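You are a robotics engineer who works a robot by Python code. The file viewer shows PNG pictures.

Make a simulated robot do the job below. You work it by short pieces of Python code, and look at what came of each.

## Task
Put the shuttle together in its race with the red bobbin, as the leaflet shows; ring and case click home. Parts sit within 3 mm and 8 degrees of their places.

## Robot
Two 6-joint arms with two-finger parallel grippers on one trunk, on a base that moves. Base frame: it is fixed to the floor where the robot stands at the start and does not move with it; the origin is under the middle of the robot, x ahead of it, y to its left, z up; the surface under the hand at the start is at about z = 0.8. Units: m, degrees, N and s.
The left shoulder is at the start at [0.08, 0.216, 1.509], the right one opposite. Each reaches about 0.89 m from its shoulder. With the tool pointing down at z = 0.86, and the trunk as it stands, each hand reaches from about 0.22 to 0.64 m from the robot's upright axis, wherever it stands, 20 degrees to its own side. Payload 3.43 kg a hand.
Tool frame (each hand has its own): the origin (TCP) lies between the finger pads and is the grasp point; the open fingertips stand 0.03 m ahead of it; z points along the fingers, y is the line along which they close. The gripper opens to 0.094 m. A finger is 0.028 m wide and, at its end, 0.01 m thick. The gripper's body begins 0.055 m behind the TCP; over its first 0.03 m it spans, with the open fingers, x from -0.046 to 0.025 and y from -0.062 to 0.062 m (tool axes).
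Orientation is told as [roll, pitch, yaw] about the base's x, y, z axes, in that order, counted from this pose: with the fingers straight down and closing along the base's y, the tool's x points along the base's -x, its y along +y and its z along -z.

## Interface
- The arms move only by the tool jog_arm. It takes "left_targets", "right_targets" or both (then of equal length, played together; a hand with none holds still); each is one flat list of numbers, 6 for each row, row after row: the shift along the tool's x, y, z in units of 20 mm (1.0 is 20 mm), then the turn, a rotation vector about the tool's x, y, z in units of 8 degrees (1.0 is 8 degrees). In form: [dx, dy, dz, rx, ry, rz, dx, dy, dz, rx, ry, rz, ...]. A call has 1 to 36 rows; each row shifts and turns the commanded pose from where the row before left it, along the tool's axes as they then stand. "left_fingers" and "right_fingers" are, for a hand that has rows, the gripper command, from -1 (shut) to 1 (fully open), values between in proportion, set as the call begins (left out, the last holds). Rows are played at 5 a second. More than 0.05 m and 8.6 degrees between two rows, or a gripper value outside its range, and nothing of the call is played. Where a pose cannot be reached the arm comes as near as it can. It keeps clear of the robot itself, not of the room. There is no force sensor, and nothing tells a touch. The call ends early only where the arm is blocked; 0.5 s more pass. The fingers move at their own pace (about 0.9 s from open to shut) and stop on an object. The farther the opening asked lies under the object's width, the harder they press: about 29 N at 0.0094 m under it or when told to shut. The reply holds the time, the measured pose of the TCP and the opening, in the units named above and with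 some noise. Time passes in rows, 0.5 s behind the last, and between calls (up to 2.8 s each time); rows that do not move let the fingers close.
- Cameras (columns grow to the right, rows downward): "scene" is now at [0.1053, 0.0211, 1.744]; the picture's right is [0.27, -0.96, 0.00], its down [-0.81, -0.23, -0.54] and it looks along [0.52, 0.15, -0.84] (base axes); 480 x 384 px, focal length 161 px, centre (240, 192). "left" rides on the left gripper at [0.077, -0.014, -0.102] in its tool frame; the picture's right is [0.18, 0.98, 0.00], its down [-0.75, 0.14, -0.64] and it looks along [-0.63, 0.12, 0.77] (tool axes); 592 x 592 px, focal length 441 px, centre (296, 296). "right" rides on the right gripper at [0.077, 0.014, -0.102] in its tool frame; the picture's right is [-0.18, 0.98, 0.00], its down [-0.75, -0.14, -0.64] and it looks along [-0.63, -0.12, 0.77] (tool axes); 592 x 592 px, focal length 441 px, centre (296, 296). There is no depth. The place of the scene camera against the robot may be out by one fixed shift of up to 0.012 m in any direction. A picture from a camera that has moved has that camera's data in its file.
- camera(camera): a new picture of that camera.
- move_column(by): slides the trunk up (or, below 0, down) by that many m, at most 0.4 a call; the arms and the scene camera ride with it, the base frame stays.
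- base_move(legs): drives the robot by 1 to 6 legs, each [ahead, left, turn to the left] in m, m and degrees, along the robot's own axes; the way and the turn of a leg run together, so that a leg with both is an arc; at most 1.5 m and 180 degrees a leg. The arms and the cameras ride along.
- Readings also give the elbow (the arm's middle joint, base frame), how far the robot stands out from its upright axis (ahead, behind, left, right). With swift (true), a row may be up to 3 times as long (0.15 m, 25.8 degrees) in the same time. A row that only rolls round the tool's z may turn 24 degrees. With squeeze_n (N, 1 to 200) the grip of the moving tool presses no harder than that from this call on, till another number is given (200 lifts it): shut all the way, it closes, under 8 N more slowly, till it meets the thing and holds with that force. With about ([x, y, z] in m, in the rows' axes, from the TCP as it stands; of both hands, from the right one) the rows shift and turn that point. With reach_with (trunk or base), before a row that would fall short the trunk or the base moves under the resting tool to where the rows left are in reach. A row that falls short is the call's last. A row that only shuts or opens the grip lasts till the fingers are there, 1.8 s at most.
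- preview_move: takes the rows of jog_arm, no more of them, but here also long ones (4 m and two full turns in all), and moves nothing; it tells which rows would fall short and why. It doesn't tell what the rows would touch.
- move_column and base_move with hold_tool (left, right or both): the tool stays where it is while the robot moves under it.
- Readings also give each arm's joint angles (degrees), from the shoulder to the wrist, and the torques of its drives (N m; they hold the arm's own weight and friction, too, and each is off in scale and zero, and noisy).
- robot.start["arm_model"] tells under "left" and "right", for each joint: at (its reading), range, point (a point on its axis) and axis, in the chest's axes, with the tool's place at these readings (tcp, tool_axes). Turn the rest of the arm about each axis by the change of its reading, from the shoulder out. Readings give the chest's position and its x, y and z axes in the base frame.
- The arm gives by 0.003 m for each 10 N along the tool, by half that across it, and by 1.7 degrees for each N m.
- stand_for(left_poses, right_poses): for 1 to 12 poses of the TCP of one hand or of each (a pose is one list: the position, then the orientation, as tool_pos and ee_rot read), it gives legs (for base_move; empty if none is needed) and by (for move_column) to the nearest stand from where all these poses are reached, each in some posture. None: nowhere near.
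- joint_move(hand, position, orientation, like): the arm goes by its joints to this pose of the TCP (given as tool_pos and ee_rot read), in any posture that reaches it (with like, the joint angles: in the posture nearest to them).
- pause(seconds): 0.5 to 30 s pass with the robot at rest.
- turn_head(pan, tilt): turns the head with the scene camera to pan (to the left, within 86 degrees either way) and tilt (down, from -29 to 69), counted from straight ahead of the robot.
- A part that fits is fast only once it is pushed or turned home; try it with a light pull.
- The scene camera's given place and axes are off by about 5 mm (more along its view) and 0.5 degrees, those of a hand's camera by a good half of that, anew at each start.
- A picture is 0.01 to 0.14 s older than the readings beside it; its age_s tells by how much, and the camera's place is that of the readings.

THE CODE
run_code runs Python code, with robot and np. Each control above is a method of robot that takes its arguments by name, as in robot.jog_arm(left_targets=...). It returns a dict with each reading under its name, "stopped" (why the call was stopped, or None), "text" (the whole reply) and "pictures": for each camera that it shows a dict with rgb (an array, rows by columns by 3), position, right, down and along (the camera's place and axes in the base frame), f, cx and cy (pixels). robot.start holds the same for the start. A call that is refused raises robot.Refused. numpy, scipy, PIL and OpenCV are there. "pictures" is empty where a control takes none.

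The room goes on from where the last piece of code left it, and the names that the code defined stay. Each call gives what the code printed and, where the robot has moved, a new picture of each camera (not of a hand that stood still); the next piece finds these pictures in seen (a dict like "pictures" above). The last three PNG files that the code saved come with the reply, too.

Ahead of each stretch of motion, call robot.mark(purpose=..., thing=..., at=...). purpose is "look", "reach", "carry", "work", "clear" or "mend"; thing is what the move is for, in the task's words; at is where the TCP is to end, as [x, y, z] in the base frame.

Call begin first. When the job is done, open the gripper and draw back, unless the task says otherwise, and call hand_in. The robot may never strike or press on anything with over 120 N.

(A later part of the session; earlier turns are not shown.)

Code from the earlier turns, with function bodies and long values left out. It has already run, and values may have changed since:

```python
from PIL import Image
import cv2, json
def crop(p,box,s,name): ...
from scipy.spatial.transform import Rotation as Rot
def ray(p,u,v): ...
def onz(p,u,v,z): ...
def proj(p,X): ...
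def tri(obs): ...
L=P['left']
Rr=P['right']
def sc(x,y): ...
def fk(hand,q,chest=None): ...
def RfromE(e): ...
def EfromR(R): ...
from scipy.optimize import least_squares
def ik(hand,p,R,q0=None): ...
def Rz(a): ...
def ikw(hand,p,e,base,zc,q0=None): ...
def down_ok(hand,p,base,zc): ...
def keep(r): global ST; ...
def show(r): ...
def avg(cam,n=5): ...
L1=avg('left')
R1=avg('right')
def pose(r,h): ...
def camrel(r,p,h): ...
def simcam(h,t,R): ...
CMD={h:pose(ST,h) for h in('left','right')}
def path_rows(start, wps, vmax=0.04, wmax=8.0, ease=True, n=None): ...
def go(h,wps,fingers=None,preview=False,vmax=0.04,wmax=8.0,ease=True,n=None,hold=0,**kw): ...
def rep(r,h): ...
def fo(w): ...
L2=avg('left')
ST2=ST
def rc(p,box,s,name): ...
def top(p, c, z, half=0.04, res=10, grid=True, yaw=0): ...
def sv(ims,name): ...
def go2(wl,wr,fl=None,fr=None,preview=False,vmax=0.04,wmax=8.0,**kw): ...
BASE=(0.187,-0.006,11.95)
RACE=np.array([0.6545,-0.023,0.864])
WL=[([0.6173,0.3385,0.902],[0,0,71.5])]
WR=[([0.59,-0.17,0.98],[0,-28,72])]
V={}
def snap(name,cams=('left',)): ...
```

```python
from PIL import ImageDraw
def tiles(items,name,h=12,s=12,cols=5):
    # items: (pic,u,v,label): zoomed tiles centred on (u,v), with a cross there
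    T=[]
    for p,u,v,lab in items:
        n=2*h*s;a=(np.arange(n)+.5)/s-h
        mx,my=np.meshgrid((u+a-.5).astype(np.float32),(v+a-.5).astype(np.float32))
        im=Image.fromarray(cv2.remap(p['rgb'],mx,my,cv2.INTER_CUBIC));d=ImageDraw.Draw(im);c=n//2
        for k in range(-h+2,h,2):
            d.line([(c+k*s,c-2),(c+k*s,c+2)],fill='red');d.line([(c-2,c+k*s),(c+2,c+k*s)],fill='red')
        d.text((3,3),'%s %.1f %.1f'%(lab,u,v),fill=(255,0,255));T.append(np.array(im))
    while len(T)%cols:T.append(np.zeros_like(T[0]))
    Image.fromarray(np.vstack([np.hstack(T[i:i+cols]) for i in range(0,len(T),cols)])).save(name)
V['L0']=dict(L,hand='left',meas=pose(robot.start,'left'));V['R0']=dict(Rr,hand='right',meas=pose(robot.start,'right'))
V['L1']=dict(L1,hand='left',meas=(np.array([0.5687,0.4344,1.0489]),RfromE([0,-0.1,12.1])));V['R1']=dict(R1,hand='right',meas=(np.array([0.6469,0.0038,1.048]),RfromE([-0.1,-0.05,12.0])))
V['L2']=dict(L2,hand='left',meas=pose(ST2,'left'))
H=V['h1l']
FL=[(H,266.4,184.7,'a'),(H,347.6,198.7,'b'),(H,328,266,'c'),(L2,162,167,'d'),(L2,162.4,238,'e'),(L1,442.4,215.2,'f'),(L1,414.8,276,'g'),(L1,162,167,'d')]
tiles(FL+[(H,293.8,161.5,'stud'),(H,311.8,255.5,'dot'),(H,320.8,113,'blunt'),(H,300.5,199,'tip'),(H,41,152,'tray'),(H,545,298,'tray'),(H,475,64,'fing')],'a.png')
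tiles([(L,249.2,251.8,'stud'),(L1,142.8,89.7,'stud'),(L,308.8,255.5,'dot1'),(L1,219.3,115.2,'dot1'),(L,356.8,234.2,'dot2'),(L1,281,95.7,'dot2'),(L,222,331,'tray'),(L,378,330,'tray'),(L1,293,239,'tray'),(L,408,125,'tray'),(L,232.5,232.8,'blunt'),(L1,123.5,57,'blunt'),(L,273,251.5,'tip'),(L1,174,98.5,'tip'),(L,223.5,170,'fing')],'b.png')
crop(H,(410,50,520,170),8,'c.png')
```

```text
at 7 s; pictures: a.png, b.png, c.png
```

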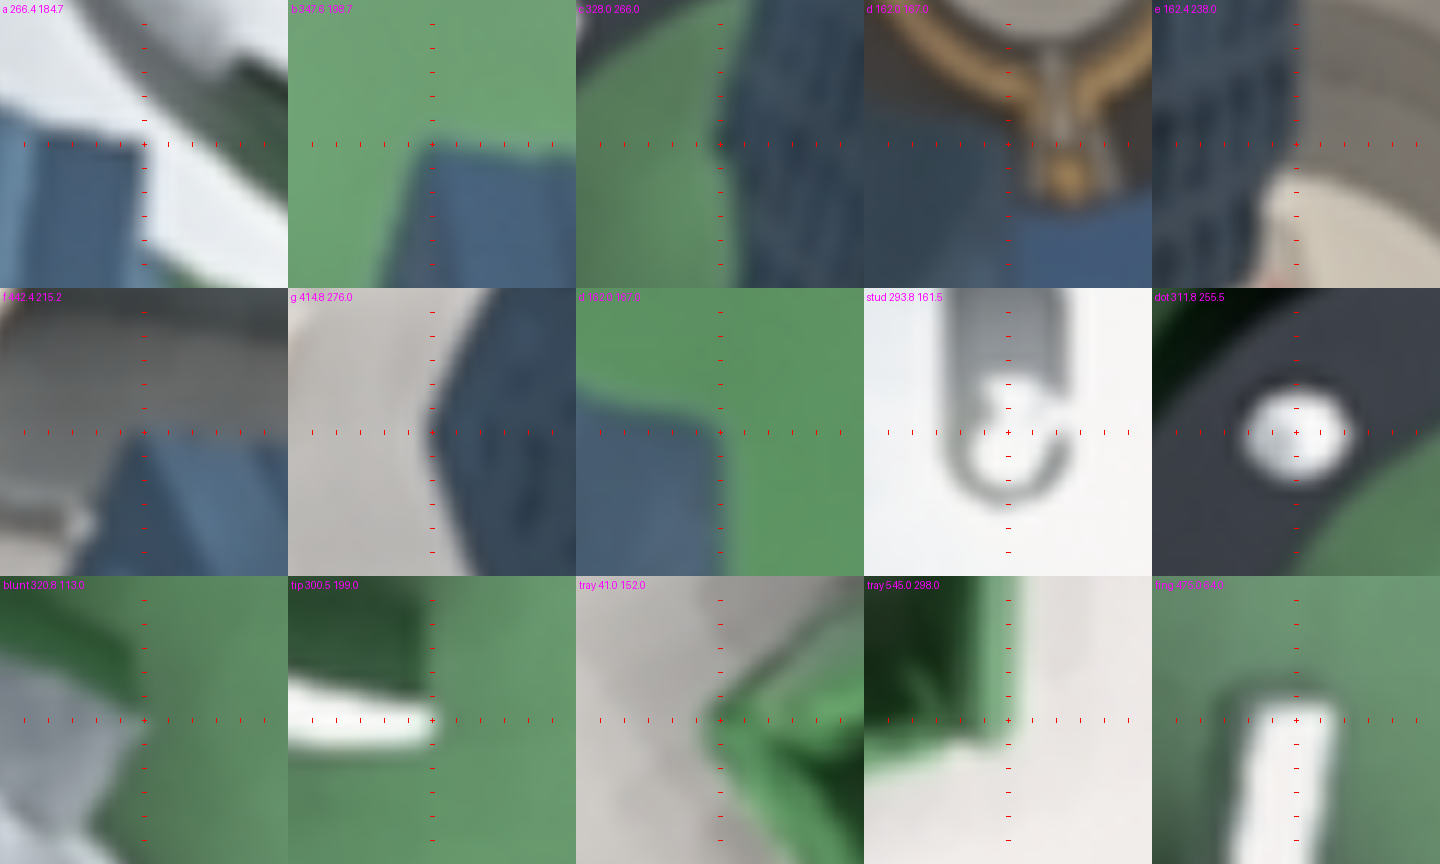

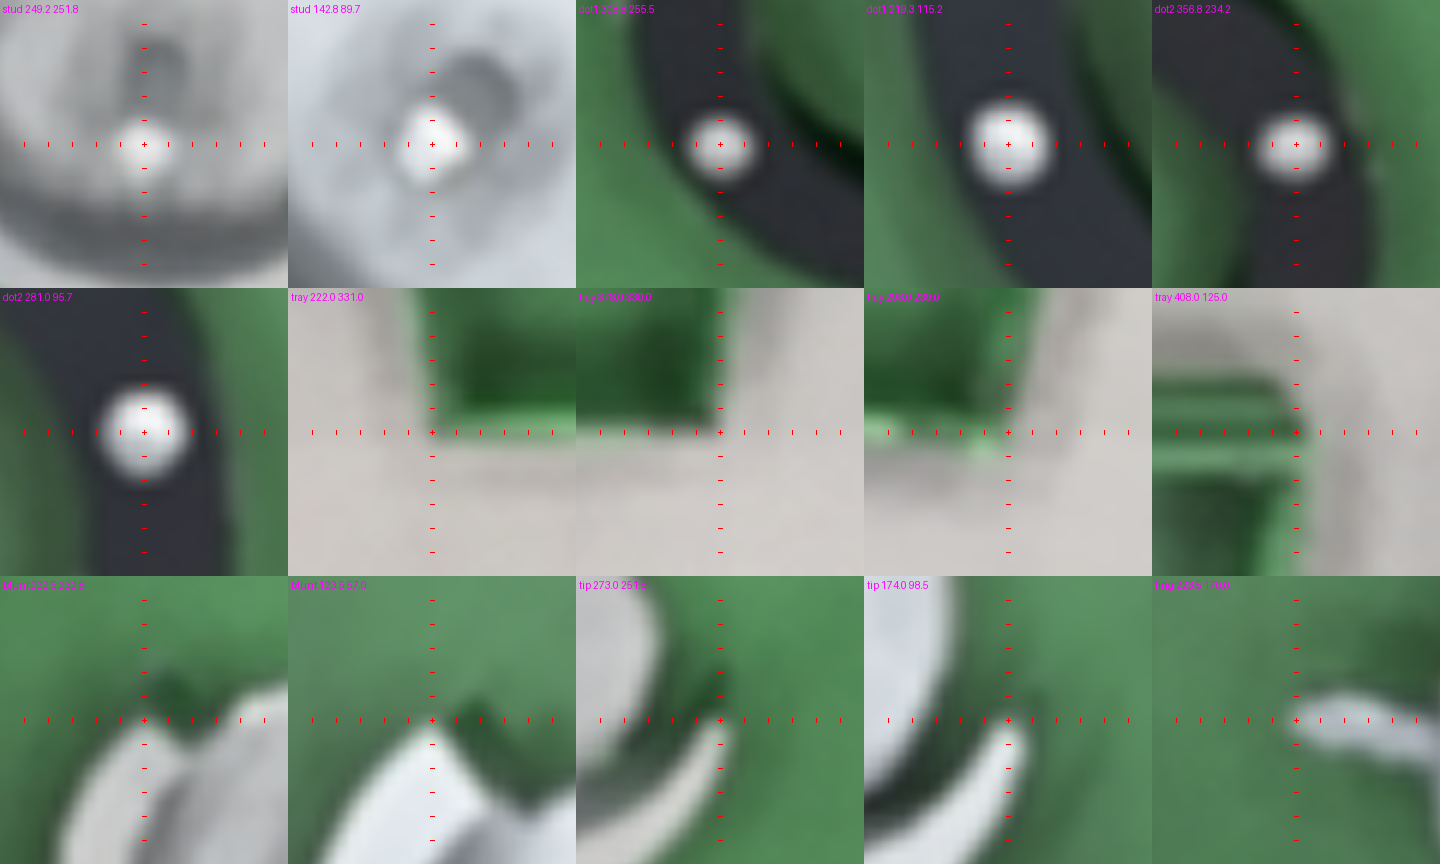

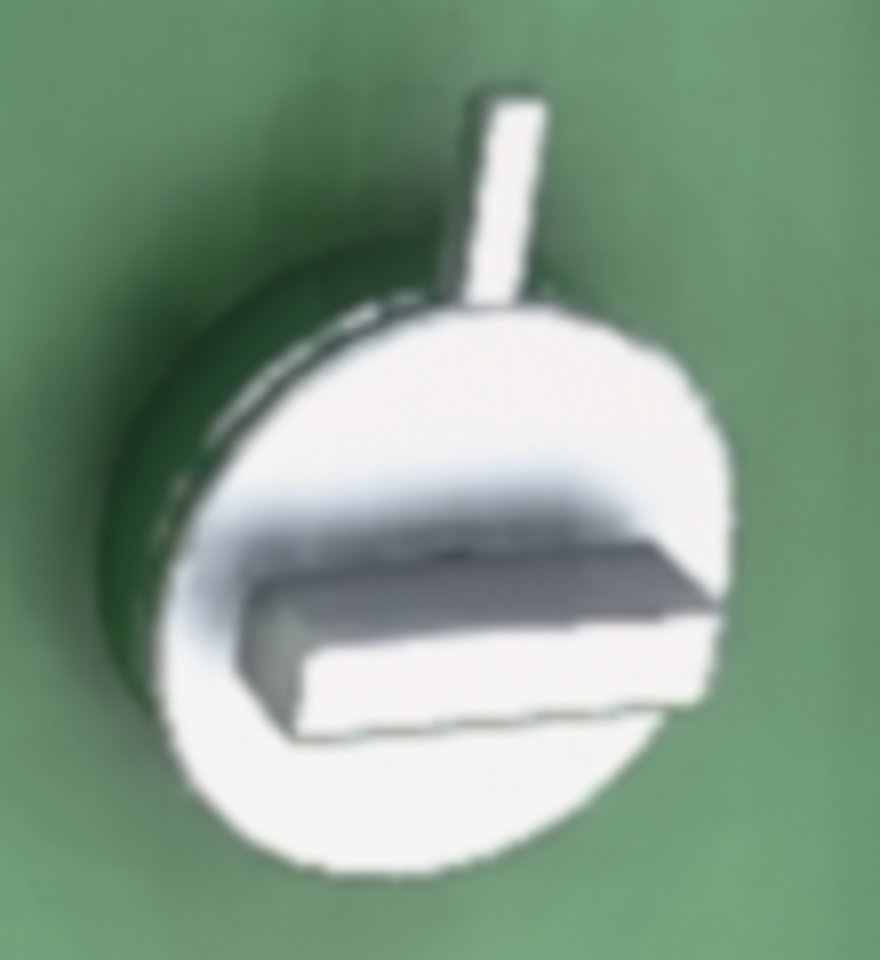

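```python
def orth(M):
    u,_,vt=np.linalg.svd(M);return u@vt
NOM={'left':(np.array([0.077,-0.014,-0.102]),orth(np.array([[0.1848,-0.7539,-0.6305],[0.9828,0.1418,0.1186],[0,-0.6415,0.7671]]))),
     'right':(np.array([0.077,0.014,-0.102]),orth(np.array([[-0.1848,-0.7539,-0.6305],[0.9828,-0.1418,-0.1186],[0,-0.6415,0.7671]])))}
MNT=dict(NOM)
def toolest(p):
    c,C=NOM[p['hand']];R1_=orth(np.array([p['right'],p['down'],p['along']]).T)@C.T
    t2,R2_=p['meas'];R=orth(R1_+R2_);t1=p['position']-R@c
    return (t1+t2)/2,R,t1-t2
for k,p in V.items(): t,R,d=toolest(p);print(k,t,EfromR(R).round(2),(d*1e3).round(1))
def mk(t,R,mnt,p=None):
    c,C=mnt;M=R@C
    d=dict(position=t+R@c,right=M[:,0],down=M[:,1],along=M[:,2],f=441.,cx=296.,cy=296.,t=t,R=R)
    if p is not None:d['rgb']=p['rgb']
    return d
def rv(x): return Rot.from_rotvec(x).as_matrix()
FING={'left':[(1,-1,.0259,266.6,184.6),(1,1,.0259,346.9,198.2),(-1,1,.0259,327.6,266),(1,-1,.0939,162.3,166.2),(1,1,.0939,441.8,214.8),(-1,1,.0939,414.3,276),(-1,-1,.0939,162.3,238)],'right':[]}
OBS={'stud':[('h1l',293.8,162.2),('L0',249.2,252.2),('L1',142.6,90)],
 'dot1':[('h1l',311.9,255.8),('L0',308.9,255.7),('L1',219.4,115.1)],
 'dot2':[('L0',356.6,234.4),('L1',281,95.8)],
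 'blunt':[('h1l',321,113.4),('L0',232.6,232.4),('L1',123.5,56.7)],
 'tip':[('h1l',300.8,199.6),('L0',273,251.2),('L1',174,98.3)],
 'trayA':[('h1l',39.2,152.5),('L0',221.5,331.8)],
 'trayB':[('L0',378.3,330.5),('L1',293,241.5)],
 'trayC':[('h1l',545.5,300.3),('L0',409.3,126)],
 'fing':[('h1l',475,62.5),('L0',223,170)]}
CAM={}
def bundle(verbose=True,sig=0.4):
    views=sorted({o[0] for v in OBS.values() for o in v});names=list(OBS)
    est={k:toolest(V[k])[:2] for k in views}
    X0=np.array([tri([(mk(*est[k],MNT[V[k]['hand']]),u,v) for k,u,v in OBS[n]])[0] for n in names])
    nv=len(views)
    def un(x):
        m={h:(NOM[h][0]+x[6*i:6*i+3]*1e-3,NOM[h][1]@rv(np.radians(x[6*i+3:6*i+6]))) for i,h in enumerate(('left','right'))}
        cams={}
        for j,k in enumerate(views):
            d=x[18+6*j:24+6*j];t,R=est[k];t=t+d[:3]*1e-3;R=rv(np.radians(d[3:]))@R
            if k in('L0','R0'): B=Rz(x[17]);t=B@t+np.r_[x[15:17],0]*1e-3;R=B@R
            cams[k]=mk(t,R,m[V[k]['hand']],V[k])
        return m,cams,X0+x[18+6*nv:].reshape(-1,3)*1e-3
    def f(x,split=False):
        m,cams,X=un(x);r=[x[:12]/np.tile([2.5]*3+[.3]*3,2),x[12:15]/[1,.5,.3],x[15:18]/[1,1,.15],x[18:18+6*nv]/np.tile([.6]*3+[.08]*3,nv)]
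        rf=[];ro={}
        for h in FING:
            c=mk(np.zeros(3),np.eye(3),m[h])
            for sx,sy,w,u,v in FING[h]: rf.append(proj(c,[sx*(.014+x[12]*1e-3),sy*(w/2+x[13]*1e-3),.03+x[14]*1e-3])-[u,v])
        for n,Xn in zip(names,X): ro[n]=[proj(cams[k],Xn)-[u,v] for k,u,v in OBS[n]]
        if split:return rf,ro
        return np.concatenate(r+[np.ravel(rf)/.5]+[np.ravel(v)/sig for v in ro.values()])
    s=least_squares(f,np.zeros(18+6*nv+3*len(names)),loss='soft_l1',f_scale=2)
    m,cams,X=un(s.x);MNT.update(m);CAM.update(cams);rf,ro=f(s.x,True)
    sd=np.sqrt(np.diag(np.linalg.inv(s.jac.T@s.jac)))
    if verbose:
        print('mounts',s.x[:12].round(2),'sd',sd[:12].round(2),'finger',s.x[12:15].round(2),'base',s.x[15:18].round(2));print('finger res',np.round(rf,1).tolist())
        for j,k in enumerate(views):print(k,s.x[18+6*j:24+6*j].round(2),cams[k]['t'],EfromR(cams[k]['R']).round(2))
        for n,Xn in zip(names,X):print(n,Xn,np.round(ro[n],1).tolist())
    return dict(zip(names,X))
PT=bundle()
```

```text
h1l [0.6161 0.3384 0.9008] [ 0.26  0.32 71.53] [-1.4 -1.2  0.9]
h1r [ 0.5886 -0.1687  0.9795] [  0.11 -28.29  72.01] [-0.7 -2.5  0.3]
L0 [0.4656 0.3519 1.0485] [0.04 0.01 0.01] [ 0.5  0.7 -0.1]
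R0 [ 0.4535 -0.0861  1.0471] [-0.02 -0.07 -0.01] [-0.9 -0.3 -0.6]
L1 [0.568  0.4339 1.0488] [ 0.01 -0.11 12.  ] [-1.4 -0.9 -0.2]
R1 [0.6468 0.003  1.0485] [-0.04 -0.11 12.  ] [-0.3 -1.5  1. ]
L2 [0.5764 0.3367 1.05  ] [  0.28 -40.81 -17.17] [-1.2 -1.9  1.2]
mounts [ 2.31 -2.38 -3.09  0.04  0.07  0.06 -0.   -0.    0.   -0.    0.   -0.  ] sd [0.59 0.57 0.64 0.17 0.2  0.11 2.5  2.5  2.5  0.3  0.3  0.3 ] finger [-0.25  0.61  0.04] base [ 0.17 -0.22 -0.01]
finger res [[0.4, -0.1], [-0.2, 0.1], [0.3, -2.3], [-0.4, 0.2], [0.1, -0.1], [-0.4, 0.9], [0.1, 0.2]]
L0 [ 0.06 -0.08 -0.26 -0.02  0.    0.01] [0.466  0.3515 1.0483] [0.02 0.02 0.01]
L1 [-0.1   0.44 -0.09  0.03  0.01  0.01] [0.5679 0.4344 1.0487] [ 0.04 -0.11 12.01]
h1l [ 0.03 -0.35  0.36  0.01  0.   -0.03] [0.6161 0.338  0.9011] [ 0.27  0.32 71.5 ]
stud [0.6176 0.3359 0.8189] [[-0.1, 0.1], [0.2, 0.0], [-0.1, -0.2]]
dot1 [0.6156 0.3911 0.8125] [[-0.1, 0.1], [-0.0, -0.1], [-0.0, -0.2]]
dot2 [0.5853 0.4289 0.8119] [[-0.0, 0.0], [0.0, -0.0]]
blunt [0.6033 0.3188 0.8127] [[0.1, -0.1], [0.1, 0.1], [-0.0, 0.1]]
tip [0.617  0.3573 0.8129] [[0.3, -0.3], [-0.1, 0.3], [0.2, 0.3]]
trayA [0.7306 0.3184 0.8119] [[-0.1, 0.1], [-0.1, -0.2]]
trayB [0.6997 0.4855 0.8101] [[-0.0, 0.0], [0.0, -0.0]]
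trayC [0.4846 0.4421 0.8115] [[-0.1, 0.2], [-0.2, -0.3]]
fing [0.5429 0.3061 0.8191] [[0.0, -0.1], [0.2, 0.1]]
at 7 s; pictures: none, as the robot has not moved
```

```python
from scipy.ndimage import map_coordinates,gaussian_filter1d
def circ(c,r,ang):
    a=np.radians(ang);return np.stack([c[0]+r*np.cos(a),c[1]+r*np.sin(a),np.full_like(a,c[2])],-1)
def edges(cam,c,r,ang,w=2.5,ming=6,chan=None):
    ang=np.asarray(ang,float);a=proj(cam,circ(c,r,ang));tg=proj(cam,circ(c,r,ang+1))-proj(cam,circ(c,r,ang-1))
    n=np.stack([tg[:,1],-tg[:,0]],-1);n/=np.linalg.norm(n,axis=1)[:,None]
    s=np.arange(-w-1,w+1.01,.1);Q=a[:,None]+n[:,None]*s[None,:,None]
    im=cam['rgb'].astype(float)
    I=np.stack([map_coordinates(im[...,k],[Q[...,1]-.5,Q[...,0]-.5],order=3) for k in range(3)],-1)
    G=gaussian_filter1d(I,4,axis=1,order=1)*10
    g=np.linalg.norm(G,axis=-1) if chan is None else np.abs(G@np.array(chan))
    g[:,:10]=0;g[:,-10:]=0;j=g.argmax(1);ok=(g.max(1)>ming)&(j>10)&(j<len(s)-11)
    return Q[np.arange(len(j)),j][ok]
def backz(cam,uv,z):
    d=cam['along']+np.outer((uv[:,0]-cam['cx'])/cam['f'],cam['right'])+np.outer((uv[:,1]-cam['cy'])/cam['f'],cam['down'])
    return cam['position']+d*((z-cam['position'][2])/d[:,2])[:,None]
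def fitc(sets,c,r,fixr=False,fixz=False,it=3,w=2.5,**kw):
    c=np.array(c,float)
    for i in range(it):
        E=[(cam,edges(cam,c,r,ang,w=w if i==0 else min(w,1.8),**kw)) for cam,ang in sets]
        def f(x):
            return np.concatenate([(np.linalg.norm(backz(cam,e,c[2]+(0 if fixz else x[2]*1e-3))[:,:2]-(c[:2]+x[:2]*1e-3),axis=1)-(r+(0 if fixr else x[3]*1e-3)))*1e3 for cam,e in E]+[x*1e-4])
        s=least_squares(f,np.zeros(4),loss='soft_l1',f_scale=.2);x=s.x
        c=c+np.r_[x[:2],0 if fixz else x[2]]*1e-3;r=r+(0 if fixr else x[3]*1e-3)
    print('c',np.round(c*1e3,2),'r %.2f'%(r*1e3),'rms %.2f'%np.sqrt(np.mean(s.fun[:-4]**2)),[len(e) for _,e in E])
    return c,r
def over(cam,curves,box,s,pts=()):
    im=Image.fromarray(cam['rgb']).crop(box);im=im.resize((int(im.width*s),int(im.height*s)),Image.BICUBIC);d=ImageDraw.Draw(im)
    for X,col in curves:
        uv=(proj(cam,np.atleast_2d(X))-box[:2])*s
        for u,v in uv:d.ellipse([u-1,v-1,u+1,v+1],fill=col)
    return np.array(im)
A=np.arange
hc,hr=fitc([(CAM['h1l'],np.r_[A(-120,35,3),A(58,86,3)]),(CAM['L1'],A(-120,85,3)),(CAM['L0'],A(-120,85,3))],[0.6176,0.3359,0.8128],0.022,chan=[1,0,1])
fitc([(CAM['h1l'],np.r_[A(-120,35,3),A(58,86,3)])],hc,hr,fixz=True,chan=[1,0,1])
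fitc([(CAM['h1l'],A(60,200,3)),(CAM['L1'],A(60,150,3)),(CAM['L0'],A(60,150,3))],[hc[0],hc[1],0.8055],0.0165,chan=[1,0,1])
sv(over(CAM['h1l'],[(circ(hc,hr,A(0,360,4.)),'red'),(circ(hc-[0,0,.008],hr,A(-130,-50,4.)),'yellow'),(circ(hc-[0,0,.0075],.0165,A(0,360,4.)),'blue'),(circ(hc+[0,0,.004],.0023,A(0,360,20.)),'red'),(circ(hc-[0,0,.0075],.0023,A(0,360,20.)),'blue')],(235,90,345,210),8),'a.png')
HR=V['h1r']
tiles([(HR,279,96.5,'s1'),(HR,201.5,154.5,'s2'),(HR,372,177,'s3'),(HR,272.5,248,'pin'),(HR,288.5,118,'lab1'),(HR,353.5,171.5,'lab2'),(HR,368,162.5,'lab3'),(R1,162.4,36,'s1'),(R1,199.2,145.4,'s2'),(R1,347.6,117,'s4'),(R1,263.8,147,'pin'),(R1,191.4,42.4,'lab1'),(R1,309,15.8,'lab2'),(R1,184.4,17.6,'lab0'),(HR,304,106.5,'lab0'),(Rr,329.6,267.6,'s1'),(Rr,354,321.2,'s2'),(Rr,418.4,340,'pin'),(Rr,349.4,267.2,'lab1'),(Rr,344.8,255,'lab0')],'b.png')
tiles([(R1,430,162,'a'),(R1,430,235,'b'),(R1,143,211,'c'),(R1,171,274,'d')],'c.png',cols=4)
```

```text
c [617.68 335.88 813.1 ] r 22.33 rms 0.17 [61, 69, 69]
c [617.56 335.66 813.1 ] r 22.17 rms 0.14 [61]
c [617.89 335.74 805.4 ] r 16.07 rms 0.18 [47, 30, 30]
at 7 s; pictures: a.png, b.png, c.png
```

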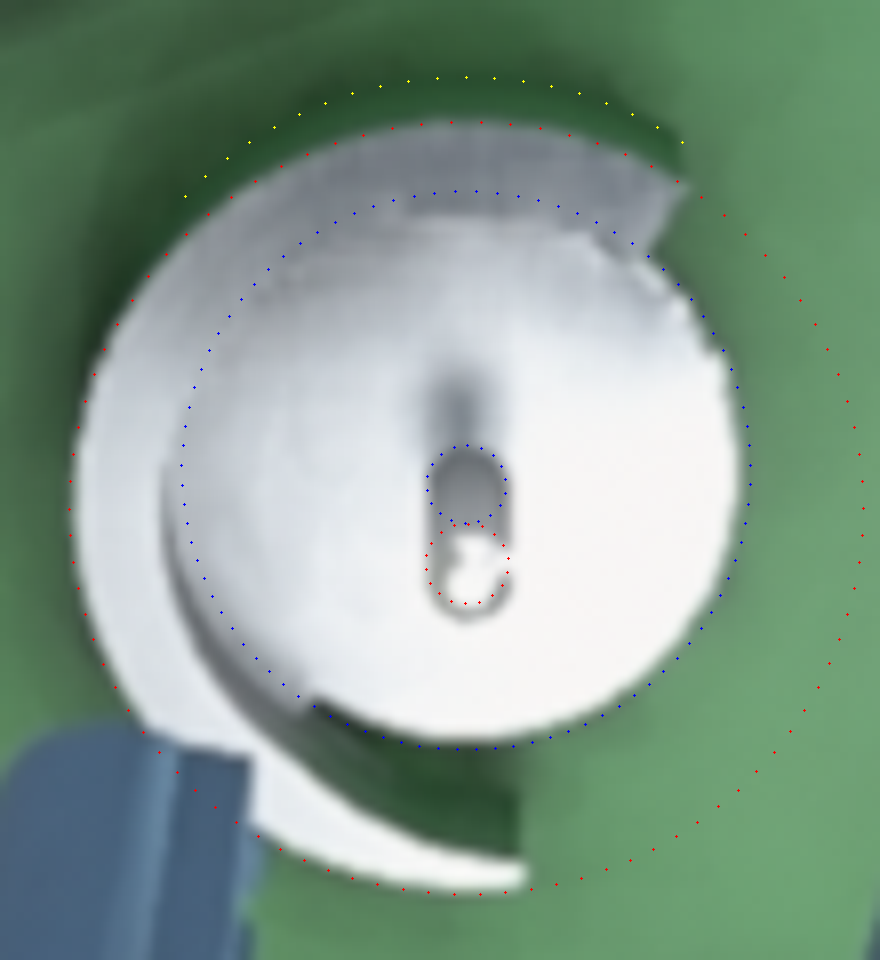

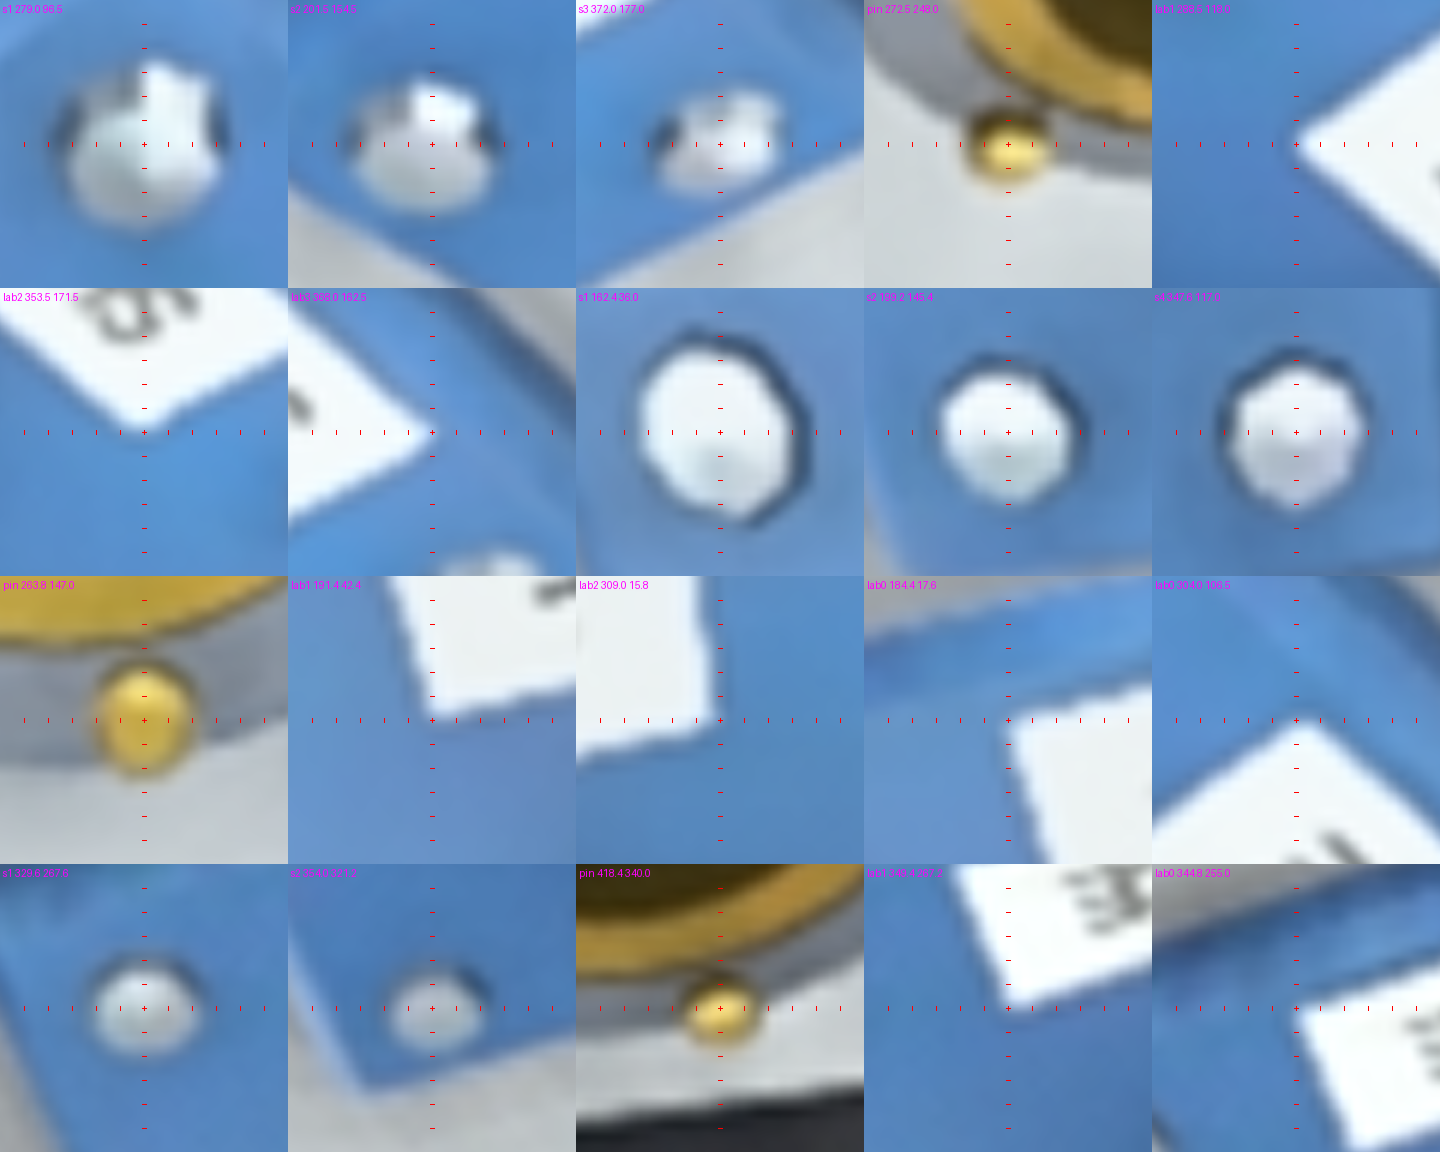

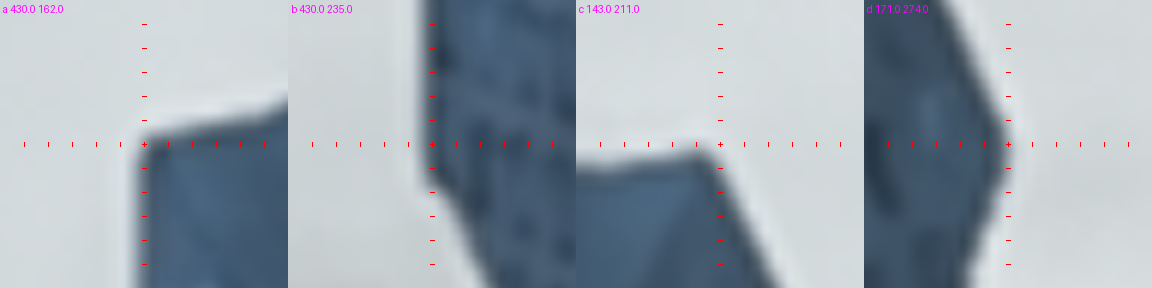

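```python
FING['left'][2]=(-1,1,.0259,327.8,264.5)
FING['right']=[(1,1,.094,429.5,161.2),(-1,1,.094,429.2,237.8),(1,-1,.094,142.2,211.3),(-1,-1,.094,171.3,274)]
OBS.update({'s1':[('h1r',278.8,98.3),('R1',162.2,36.1),('R0',329.7,268)],'s2':[('h1r',200.8,156.3),('R1',199,145.8),('R0',354.3,321.6)],
 'pin':[('h1r',272.5,248.6),('R1',263.8,147.2),('R0',418.6,340.5)],'lab1':[('h1r',288.3,118),('R1',191.4,42.5),('R0',349.5,267.3)],
 'lab0':[('h1r',304.6,106),('R1',184.2,17.5),('R0',344.7,255)],'lab2':[('h1r',353.1,171.8),('R1',308.8,15.9)]})
PT=bundle()
rc_,rr_=fitc([(CAM['h1r'],A(90,300,3)),(CAM['R1'],A(100,300,3)),(CAM['R0'],A(100,300,3))],[0.6545,-0.023,0.863],0.0227,w=4)
fitc([(CAM['h1r'],np.r_[A(-20,0,3),A(25,150,3)]),(CAM['R1'],np.r_[A(-90,0,3),A(20,90,3)]),(CAM['R0'],np.r_[A(-80,0,3),A(20,80,3)])],rc_,0.0293)
sv([over(CAM[k],[(circ(rc_,rr_,A(0,360,4.)),'red'),(circ(rc_,.0293,A(0,360,4.)),'red'),(circ(rc_-[0,0,.0105],.0172,A(-55,78,4.)),'lime')],b,6) for k,b in(('h1r',(240,150,360,270)),('R1',(195,40,315,160)))],'a.png')
sv([top(CAM['R1'],rc_,rc_[2],0.035,10),top(CAM['h1l'],hc,hc[2],0.035,10)],'b.png')
```

```text
mounts [ 2.45 -2.37 -3.26  0.03  0.05  0.06 -0.36  3.45 -0.45 -0.06 -0.09 -0.22] sd [0.56 0.55 0.62 0.17 0.19 0.11 0.51 0.61 0.6  0.19 0.2  0.12] finger [-0.22  0.66  0.04] base [ 0.46 -0.29 -0.01]
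finger res [[0.3, -0.2], [-0.1, 0.0], [0.2, -0.9], [-0.4, 0.1], [0.1, -0.2], [-0.5, 0.8], [0.1, 0.2], [0.2, 0.6], [-0.2, -1.8], [-0.1, -0.3], [0.2, 1.0]]
L0 [-0.01 -0.07 -0.3  -0.02  0.01  0.01] [0.4662 0.3515 1.0482] [0.02 0.03 0.01]
L1 [-0.03  0.4  -0.08  0.03  0.    0.01] [0.568  0.4343 1.0487] [ 0.04 -0.12 12.01]
R0 [ 0.17 -0.04  0.32 -0.   -0.03 -0.01] [ 0.4541 -0.0865  1.0474] [-0.02 -0.11 -0.03]
R1 [-0.75  0.22 -0.39  0.02  0.04 -0.01] [0.646  0.0033 1.0481] [-0.01 -0.08 12.  ]
h1l [ 0.04 -0.32  0.39  0.01  0.   -0.03] [0.6161 0.3381 0.9012] [ 0.27  0.32 71.51]
h1r [ 0.51 -0.19  0.06 -0.   -0.01 -0.02] [ 0.5891 -0.1689  0.9796] [  0.09 -28.29  72.  ]
stud [0.6176 0.3358 0.8192] [[-0.1, 0.1], [0.2, 0.0], [-0.1, -0.2]]
dot1 [0.6156 0.391  0.8128] [[-0.1, 0.1], [-0.0, -0.1], [-0.0, -0.2]]
dot2 [0.5854 0.4287 0.8123] [[0.0, -0.0], [-0.0, 0.0]]
blunt [0.6034 0.3186 0.8131] [[0.1, -0.1], [0.1, 0.1], [-0.0, 0.1]]
tip [0.617  0.3572 0.8132] [[0.3, -0.3], [-0.1, 0.3], [0.2, 0.3]]
trayA [0.7306 0.3183 0.8123] [[-0.1, 0.1], [-0.1, -0.3]]
trayB [0.6998 0.4854 0.8103] [[-0.0, 0.0], [0.0, -0.0]]
trayC [0.4847 0.442  0.8119] [[-0.1, 0.2], [-0.2, -0.3]]
fing [0.543  0.306  0.8195] [[0.0, -0.1], [0.2, 0.1]]
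s1 [ 0.626  -0.0845  0.8143] [[-0.0, 0.1], [0.1, -0.0], [-0.2, -0.1]]
s2 [ 0.6999 -0.0686  0.8143] [[0.1, -0.1], [0.1, -0.0], [-0.1, 0.1]]
pin [ 0.676  -0.0144  0.8739] [[-0.2, 0.0], [-0.0, -0.2], [0.1, 0.1]]
lab1 [ 0.6294 -0.0658  0.8132] [[-0.3, 0.2], [-0.0, -0.2], [0.1, -0.2]]
lab0 [ 0.6153 -0.0688  0.8126] [[0.2, -0.1], [0.0, 0.1], [0.0, 0.2]]
lab2 [0.6123 0.0126 0.813 ] [[0.1, -0.0], [-0.0, 0.1]]
c [654.83 -20.86 859.43] r 23.29 rms 0.72 [43, 67, 47]
c [655.9  -20.9  858.65] r 29.32 rms 0.77 [22, 54, 34]
at 7 s; pictures: a.png, b.png
```

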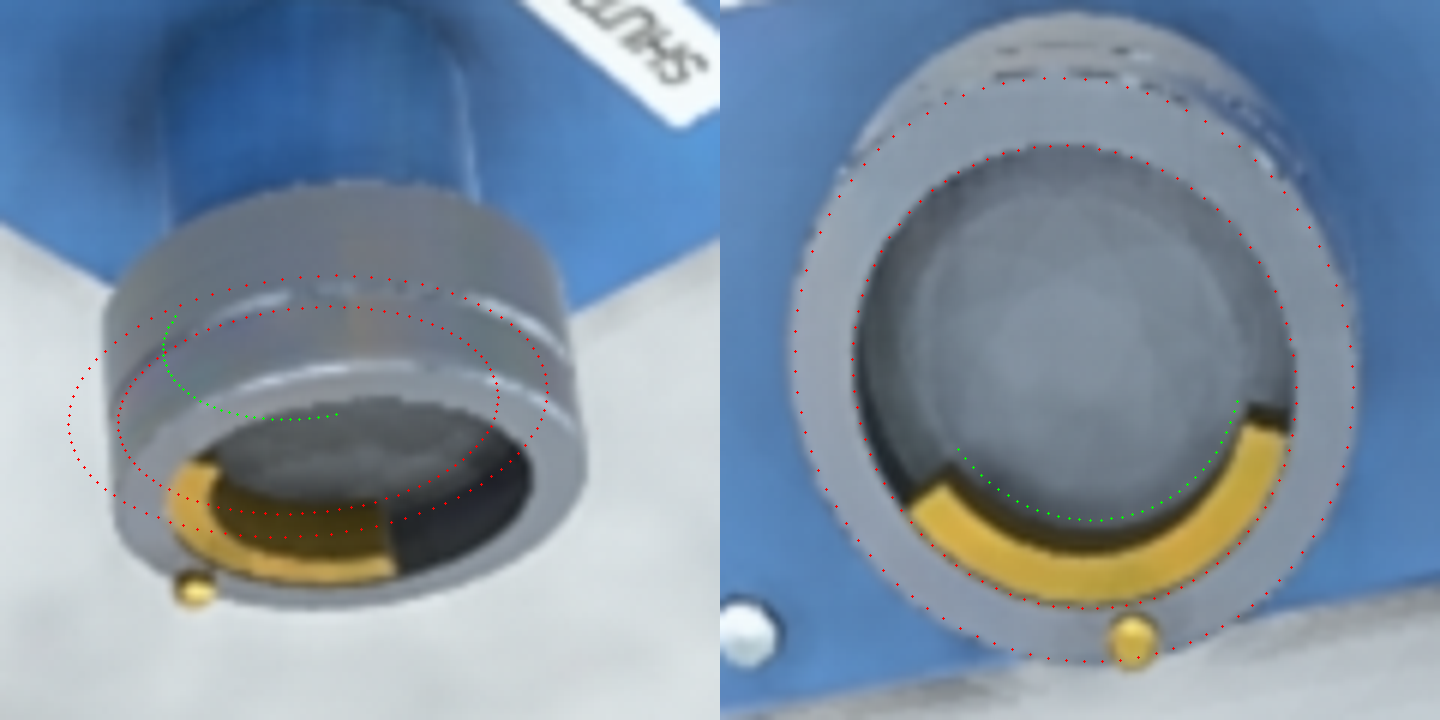

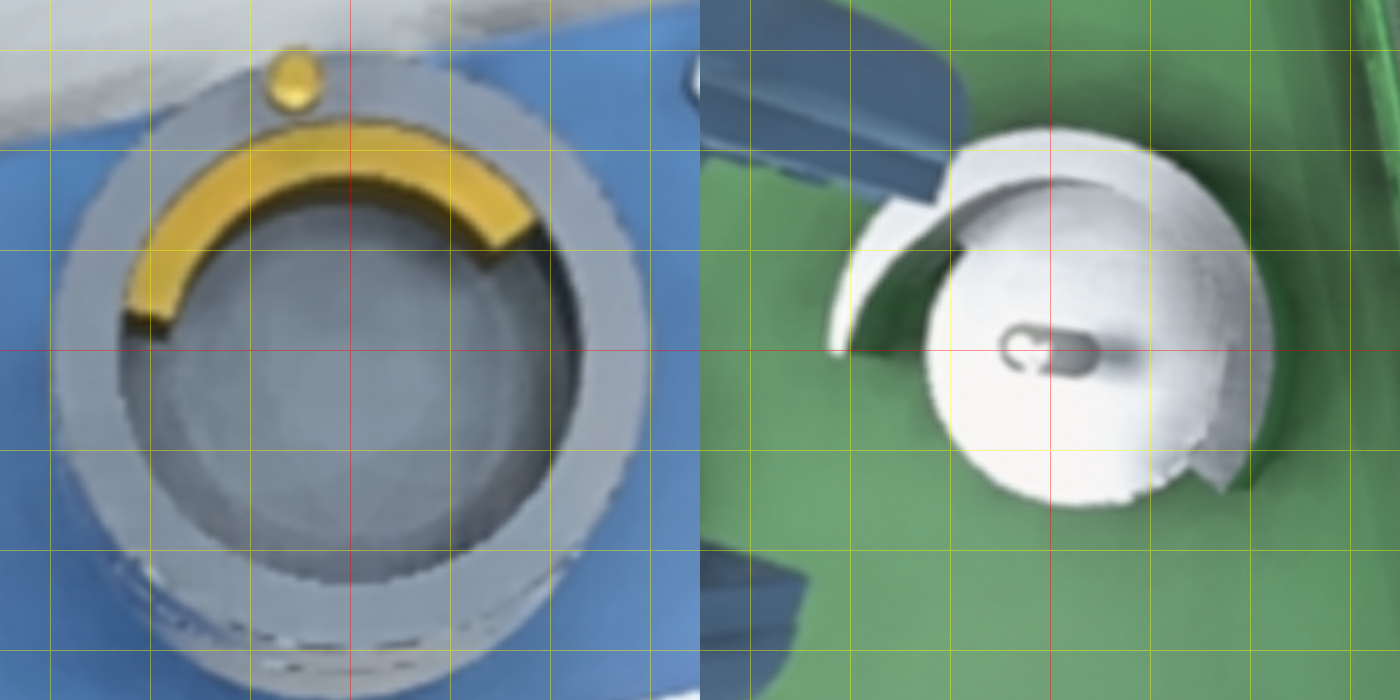

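```python
print(tri([(CAM['h1r'],240+350/6,150+492/6),(CAM['R1'],195+355/6,40+375/6)]))
rc_,rr_=fitc([(CAM['h1r'],A(90,300,3)),(CAM['R1'],A(100,300,3)),(CAM['R0'],A(100,300,3))],[0.6515,-0.0198,0.8715],0.0222,w=2.5)
fitc([(CAM['h1r'],np.r_[A(-20,0,3),A(25,150,3)]),(CAM['R1'],np.r_[A(-90,0,3),A(20,90,3)]),(CAM['R0'],np.r_[A(-80,0,3),A(20,80,3)])],rc_,0.0287)
sv([over(CAM[k],[(circ(rc_,rr_,A(0,360,4.)),'red'),(circ(rc_,.0287,A(0,360,4.)),'red'),(circ(rc_-[0,0,.0105],.0165,A(-55,78,4.)),'lime')],b,6) for k,b in(('h1r',(240,150,360,270)),('R1',(195,40,315,160)))],'a.png')
```

```text
(array([ 0.6503, -0.02  ,  0.8709]), [array([ 0.5, -0.2]), array([-0.1,  0.7])])
c [650.8  -19.89 871.91] r 22.01 rms 0.20 [70, 67, 67]
c [650.99 -19.89 871.6 ] r 28.54 rms 0.26 [49, 54, 47]
at 7 s; pictures: a.png
```

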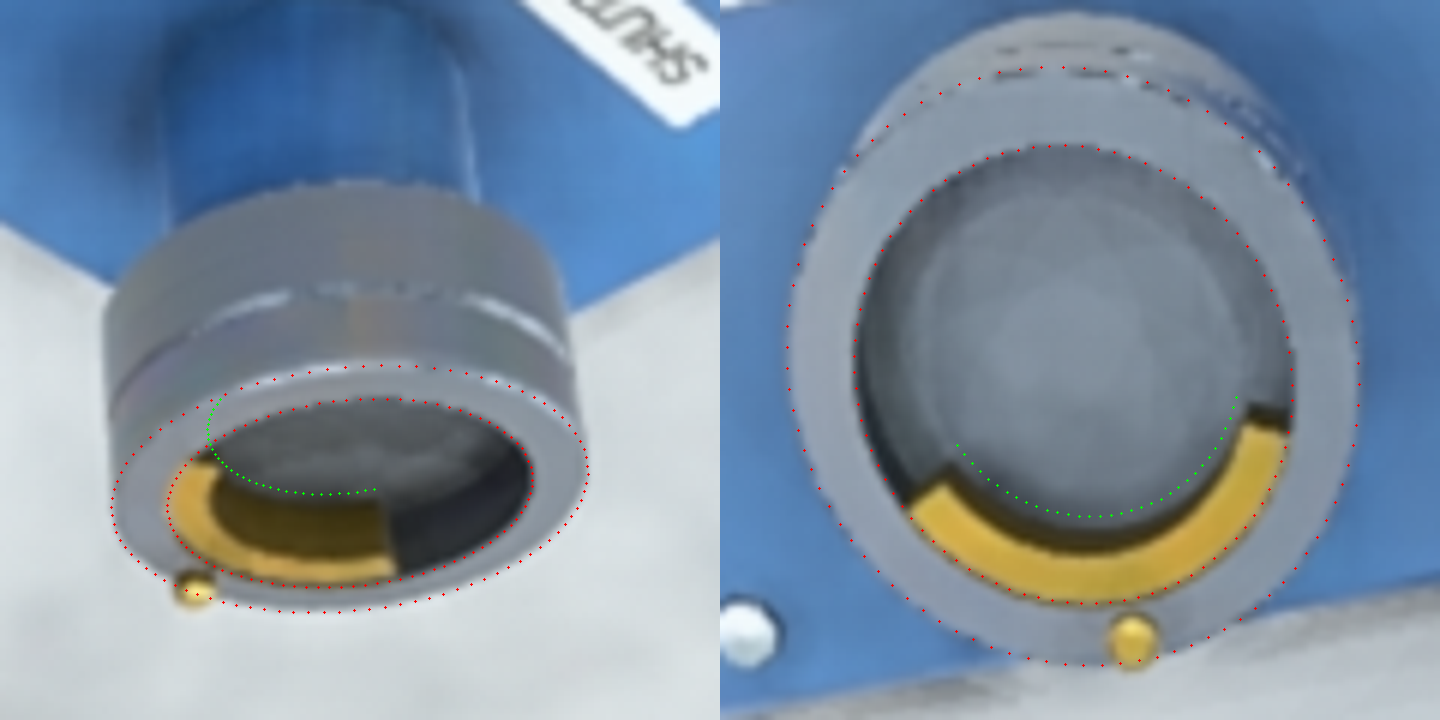

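```python
RACE=rc_.copy()
hc,hr=fitc([(CAM['h1l'],np.r_[A(-120,35,3),A(58,86,3)])],[0.6176,0.3357,0.8134],0.0221,fixz=True,chan=[1,0,1])
CMD['left']=(CAM['h1l']['t'].copy(),CAM['h1l']['R'].copy())
G=[hc[0],hc[1],0.8134+0.03+0.0015]
robot.mark(purpose='reach',thing='hook',at=G)
r=go('left',[([G[0],G[1],G[2]+0.02],[0,0,71.5]),(G,[0,0,71.5])],fingers=fo(0.016),vmax=0.014)
snap('h2')
def camof(k):
    p=V[k];t,R,_=toolest(p);CAM[k]=mk(t,R,MNT[p['hand']],p);print(k,'tool',t,EfromR(R).round(2));return CAM[k]
c=camof('h2l')
sv(over(c,[(circ(hc,hr,A(0,360,4.)),'red'),(circ(hc+[0,0,.0058],.0024,A(0,360,20.)),'red'),(circ(hc-[0,0,.0077],.0024,A(0,360,20.)),'blue')],(215,135,385,305),6),'a.png')
```

```text
c [617.56 335.56 813.4 ] r 22.17 rms 0.14 [61]
left t=9.1 stopped None pos [0.6189 0.3358 0.8452] rot [0.0, 0.0, 71.6] open 0.0159 err mm [1.3 0.2 0.3] deg [0.  0.  0.1]
   q [4.0, 12.6, 0.0, 63.4, 0.0, -76.0, 55.6] tau [0.07, 13.73, -0.4, 8.71, 0.01, -0.09, -0.06] chest [0.1878, -0.0059, 1.5085] base [0.1884, -0.006, 11.7]
h2l tool [0.6187 0.3355 0.8456] [-0.02 -0.01 71.58]
at 9 s; pictures: scene, left, a.png
```

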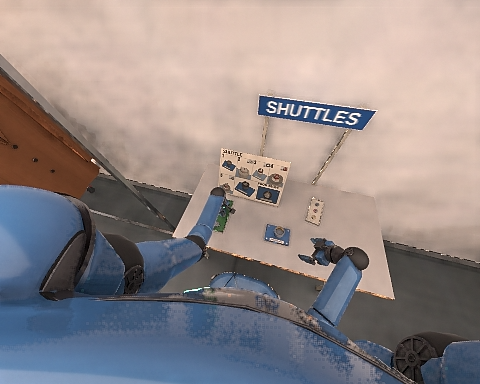

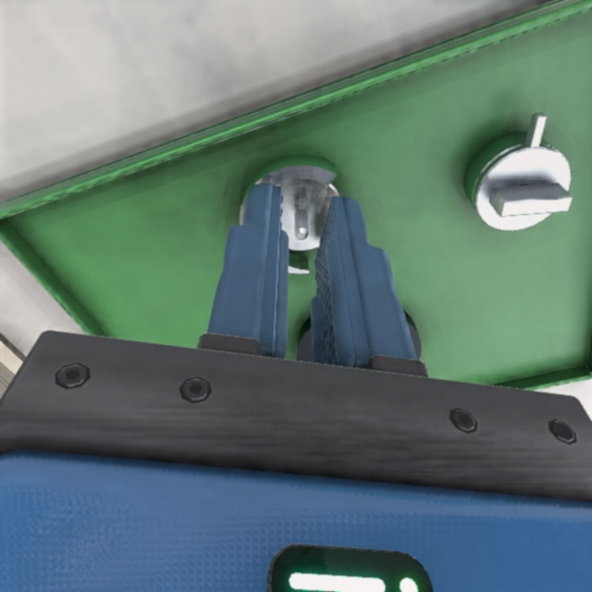

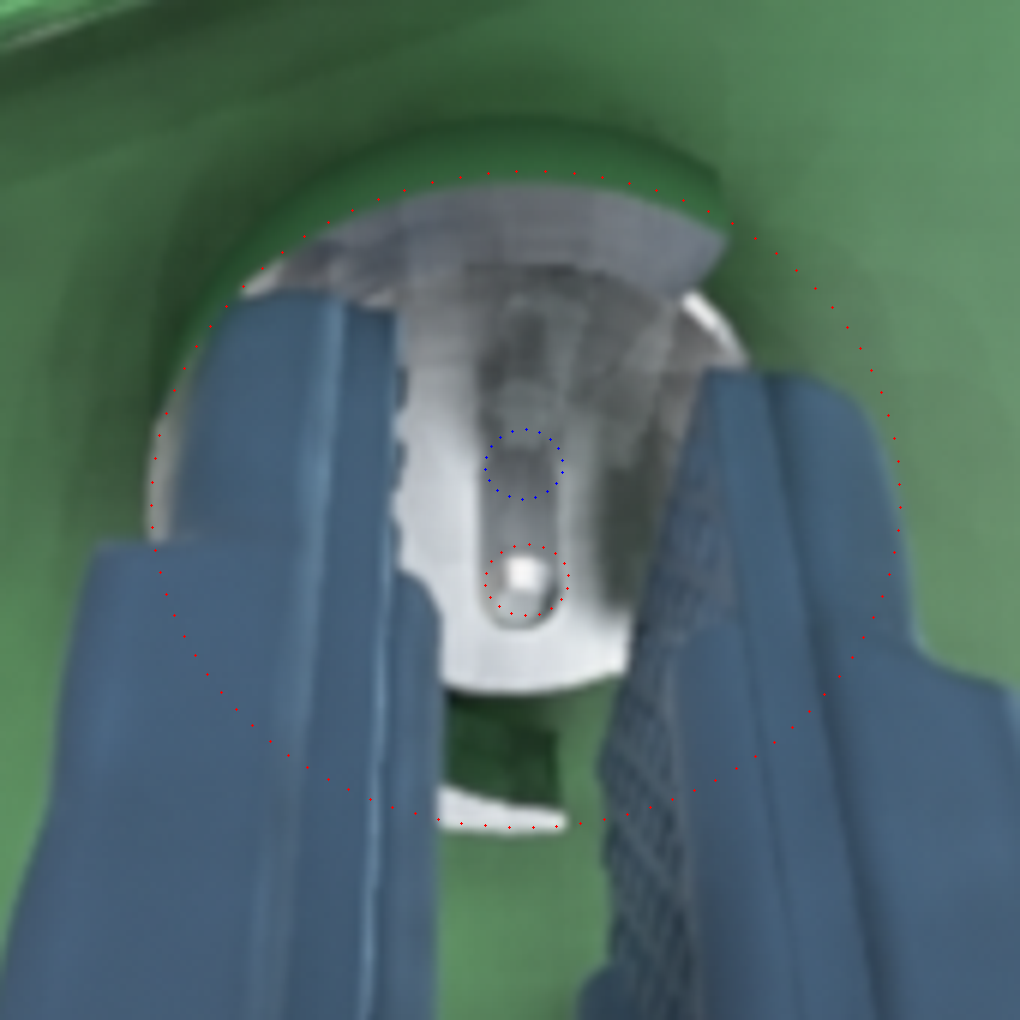

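```python
H2=V['h2l']
tiles([(H2,301.8,234,'stud'),(H2,336.8,174.7,'blunt'),(H2,309.5,272.3,'tip'),(H2,540.5,115,'fing'),(H2,281.3,187.3,'fa'),(H2,332.6,196.3,'fb'),(H2,315,263,'fc'),(H2,504,202,'la'),(H2,502,216,'lb'),(H2,572,197,'lc'),(H,448,131.5,'la'),(H,446.8,142.3,'lb'),(H,500.5,126.5,'lc'),(H,498.3,138,'ld'),(H2,568,210,'ld')],'a.png')
tiles([(L,252,168,'ld?'),(L,250.5,193.5,'la?'),(L,254,175,'c')],'b.png',h=20,s=12,cols=3)
```

```text
at 9 s; pictures: a.png, b.png
```

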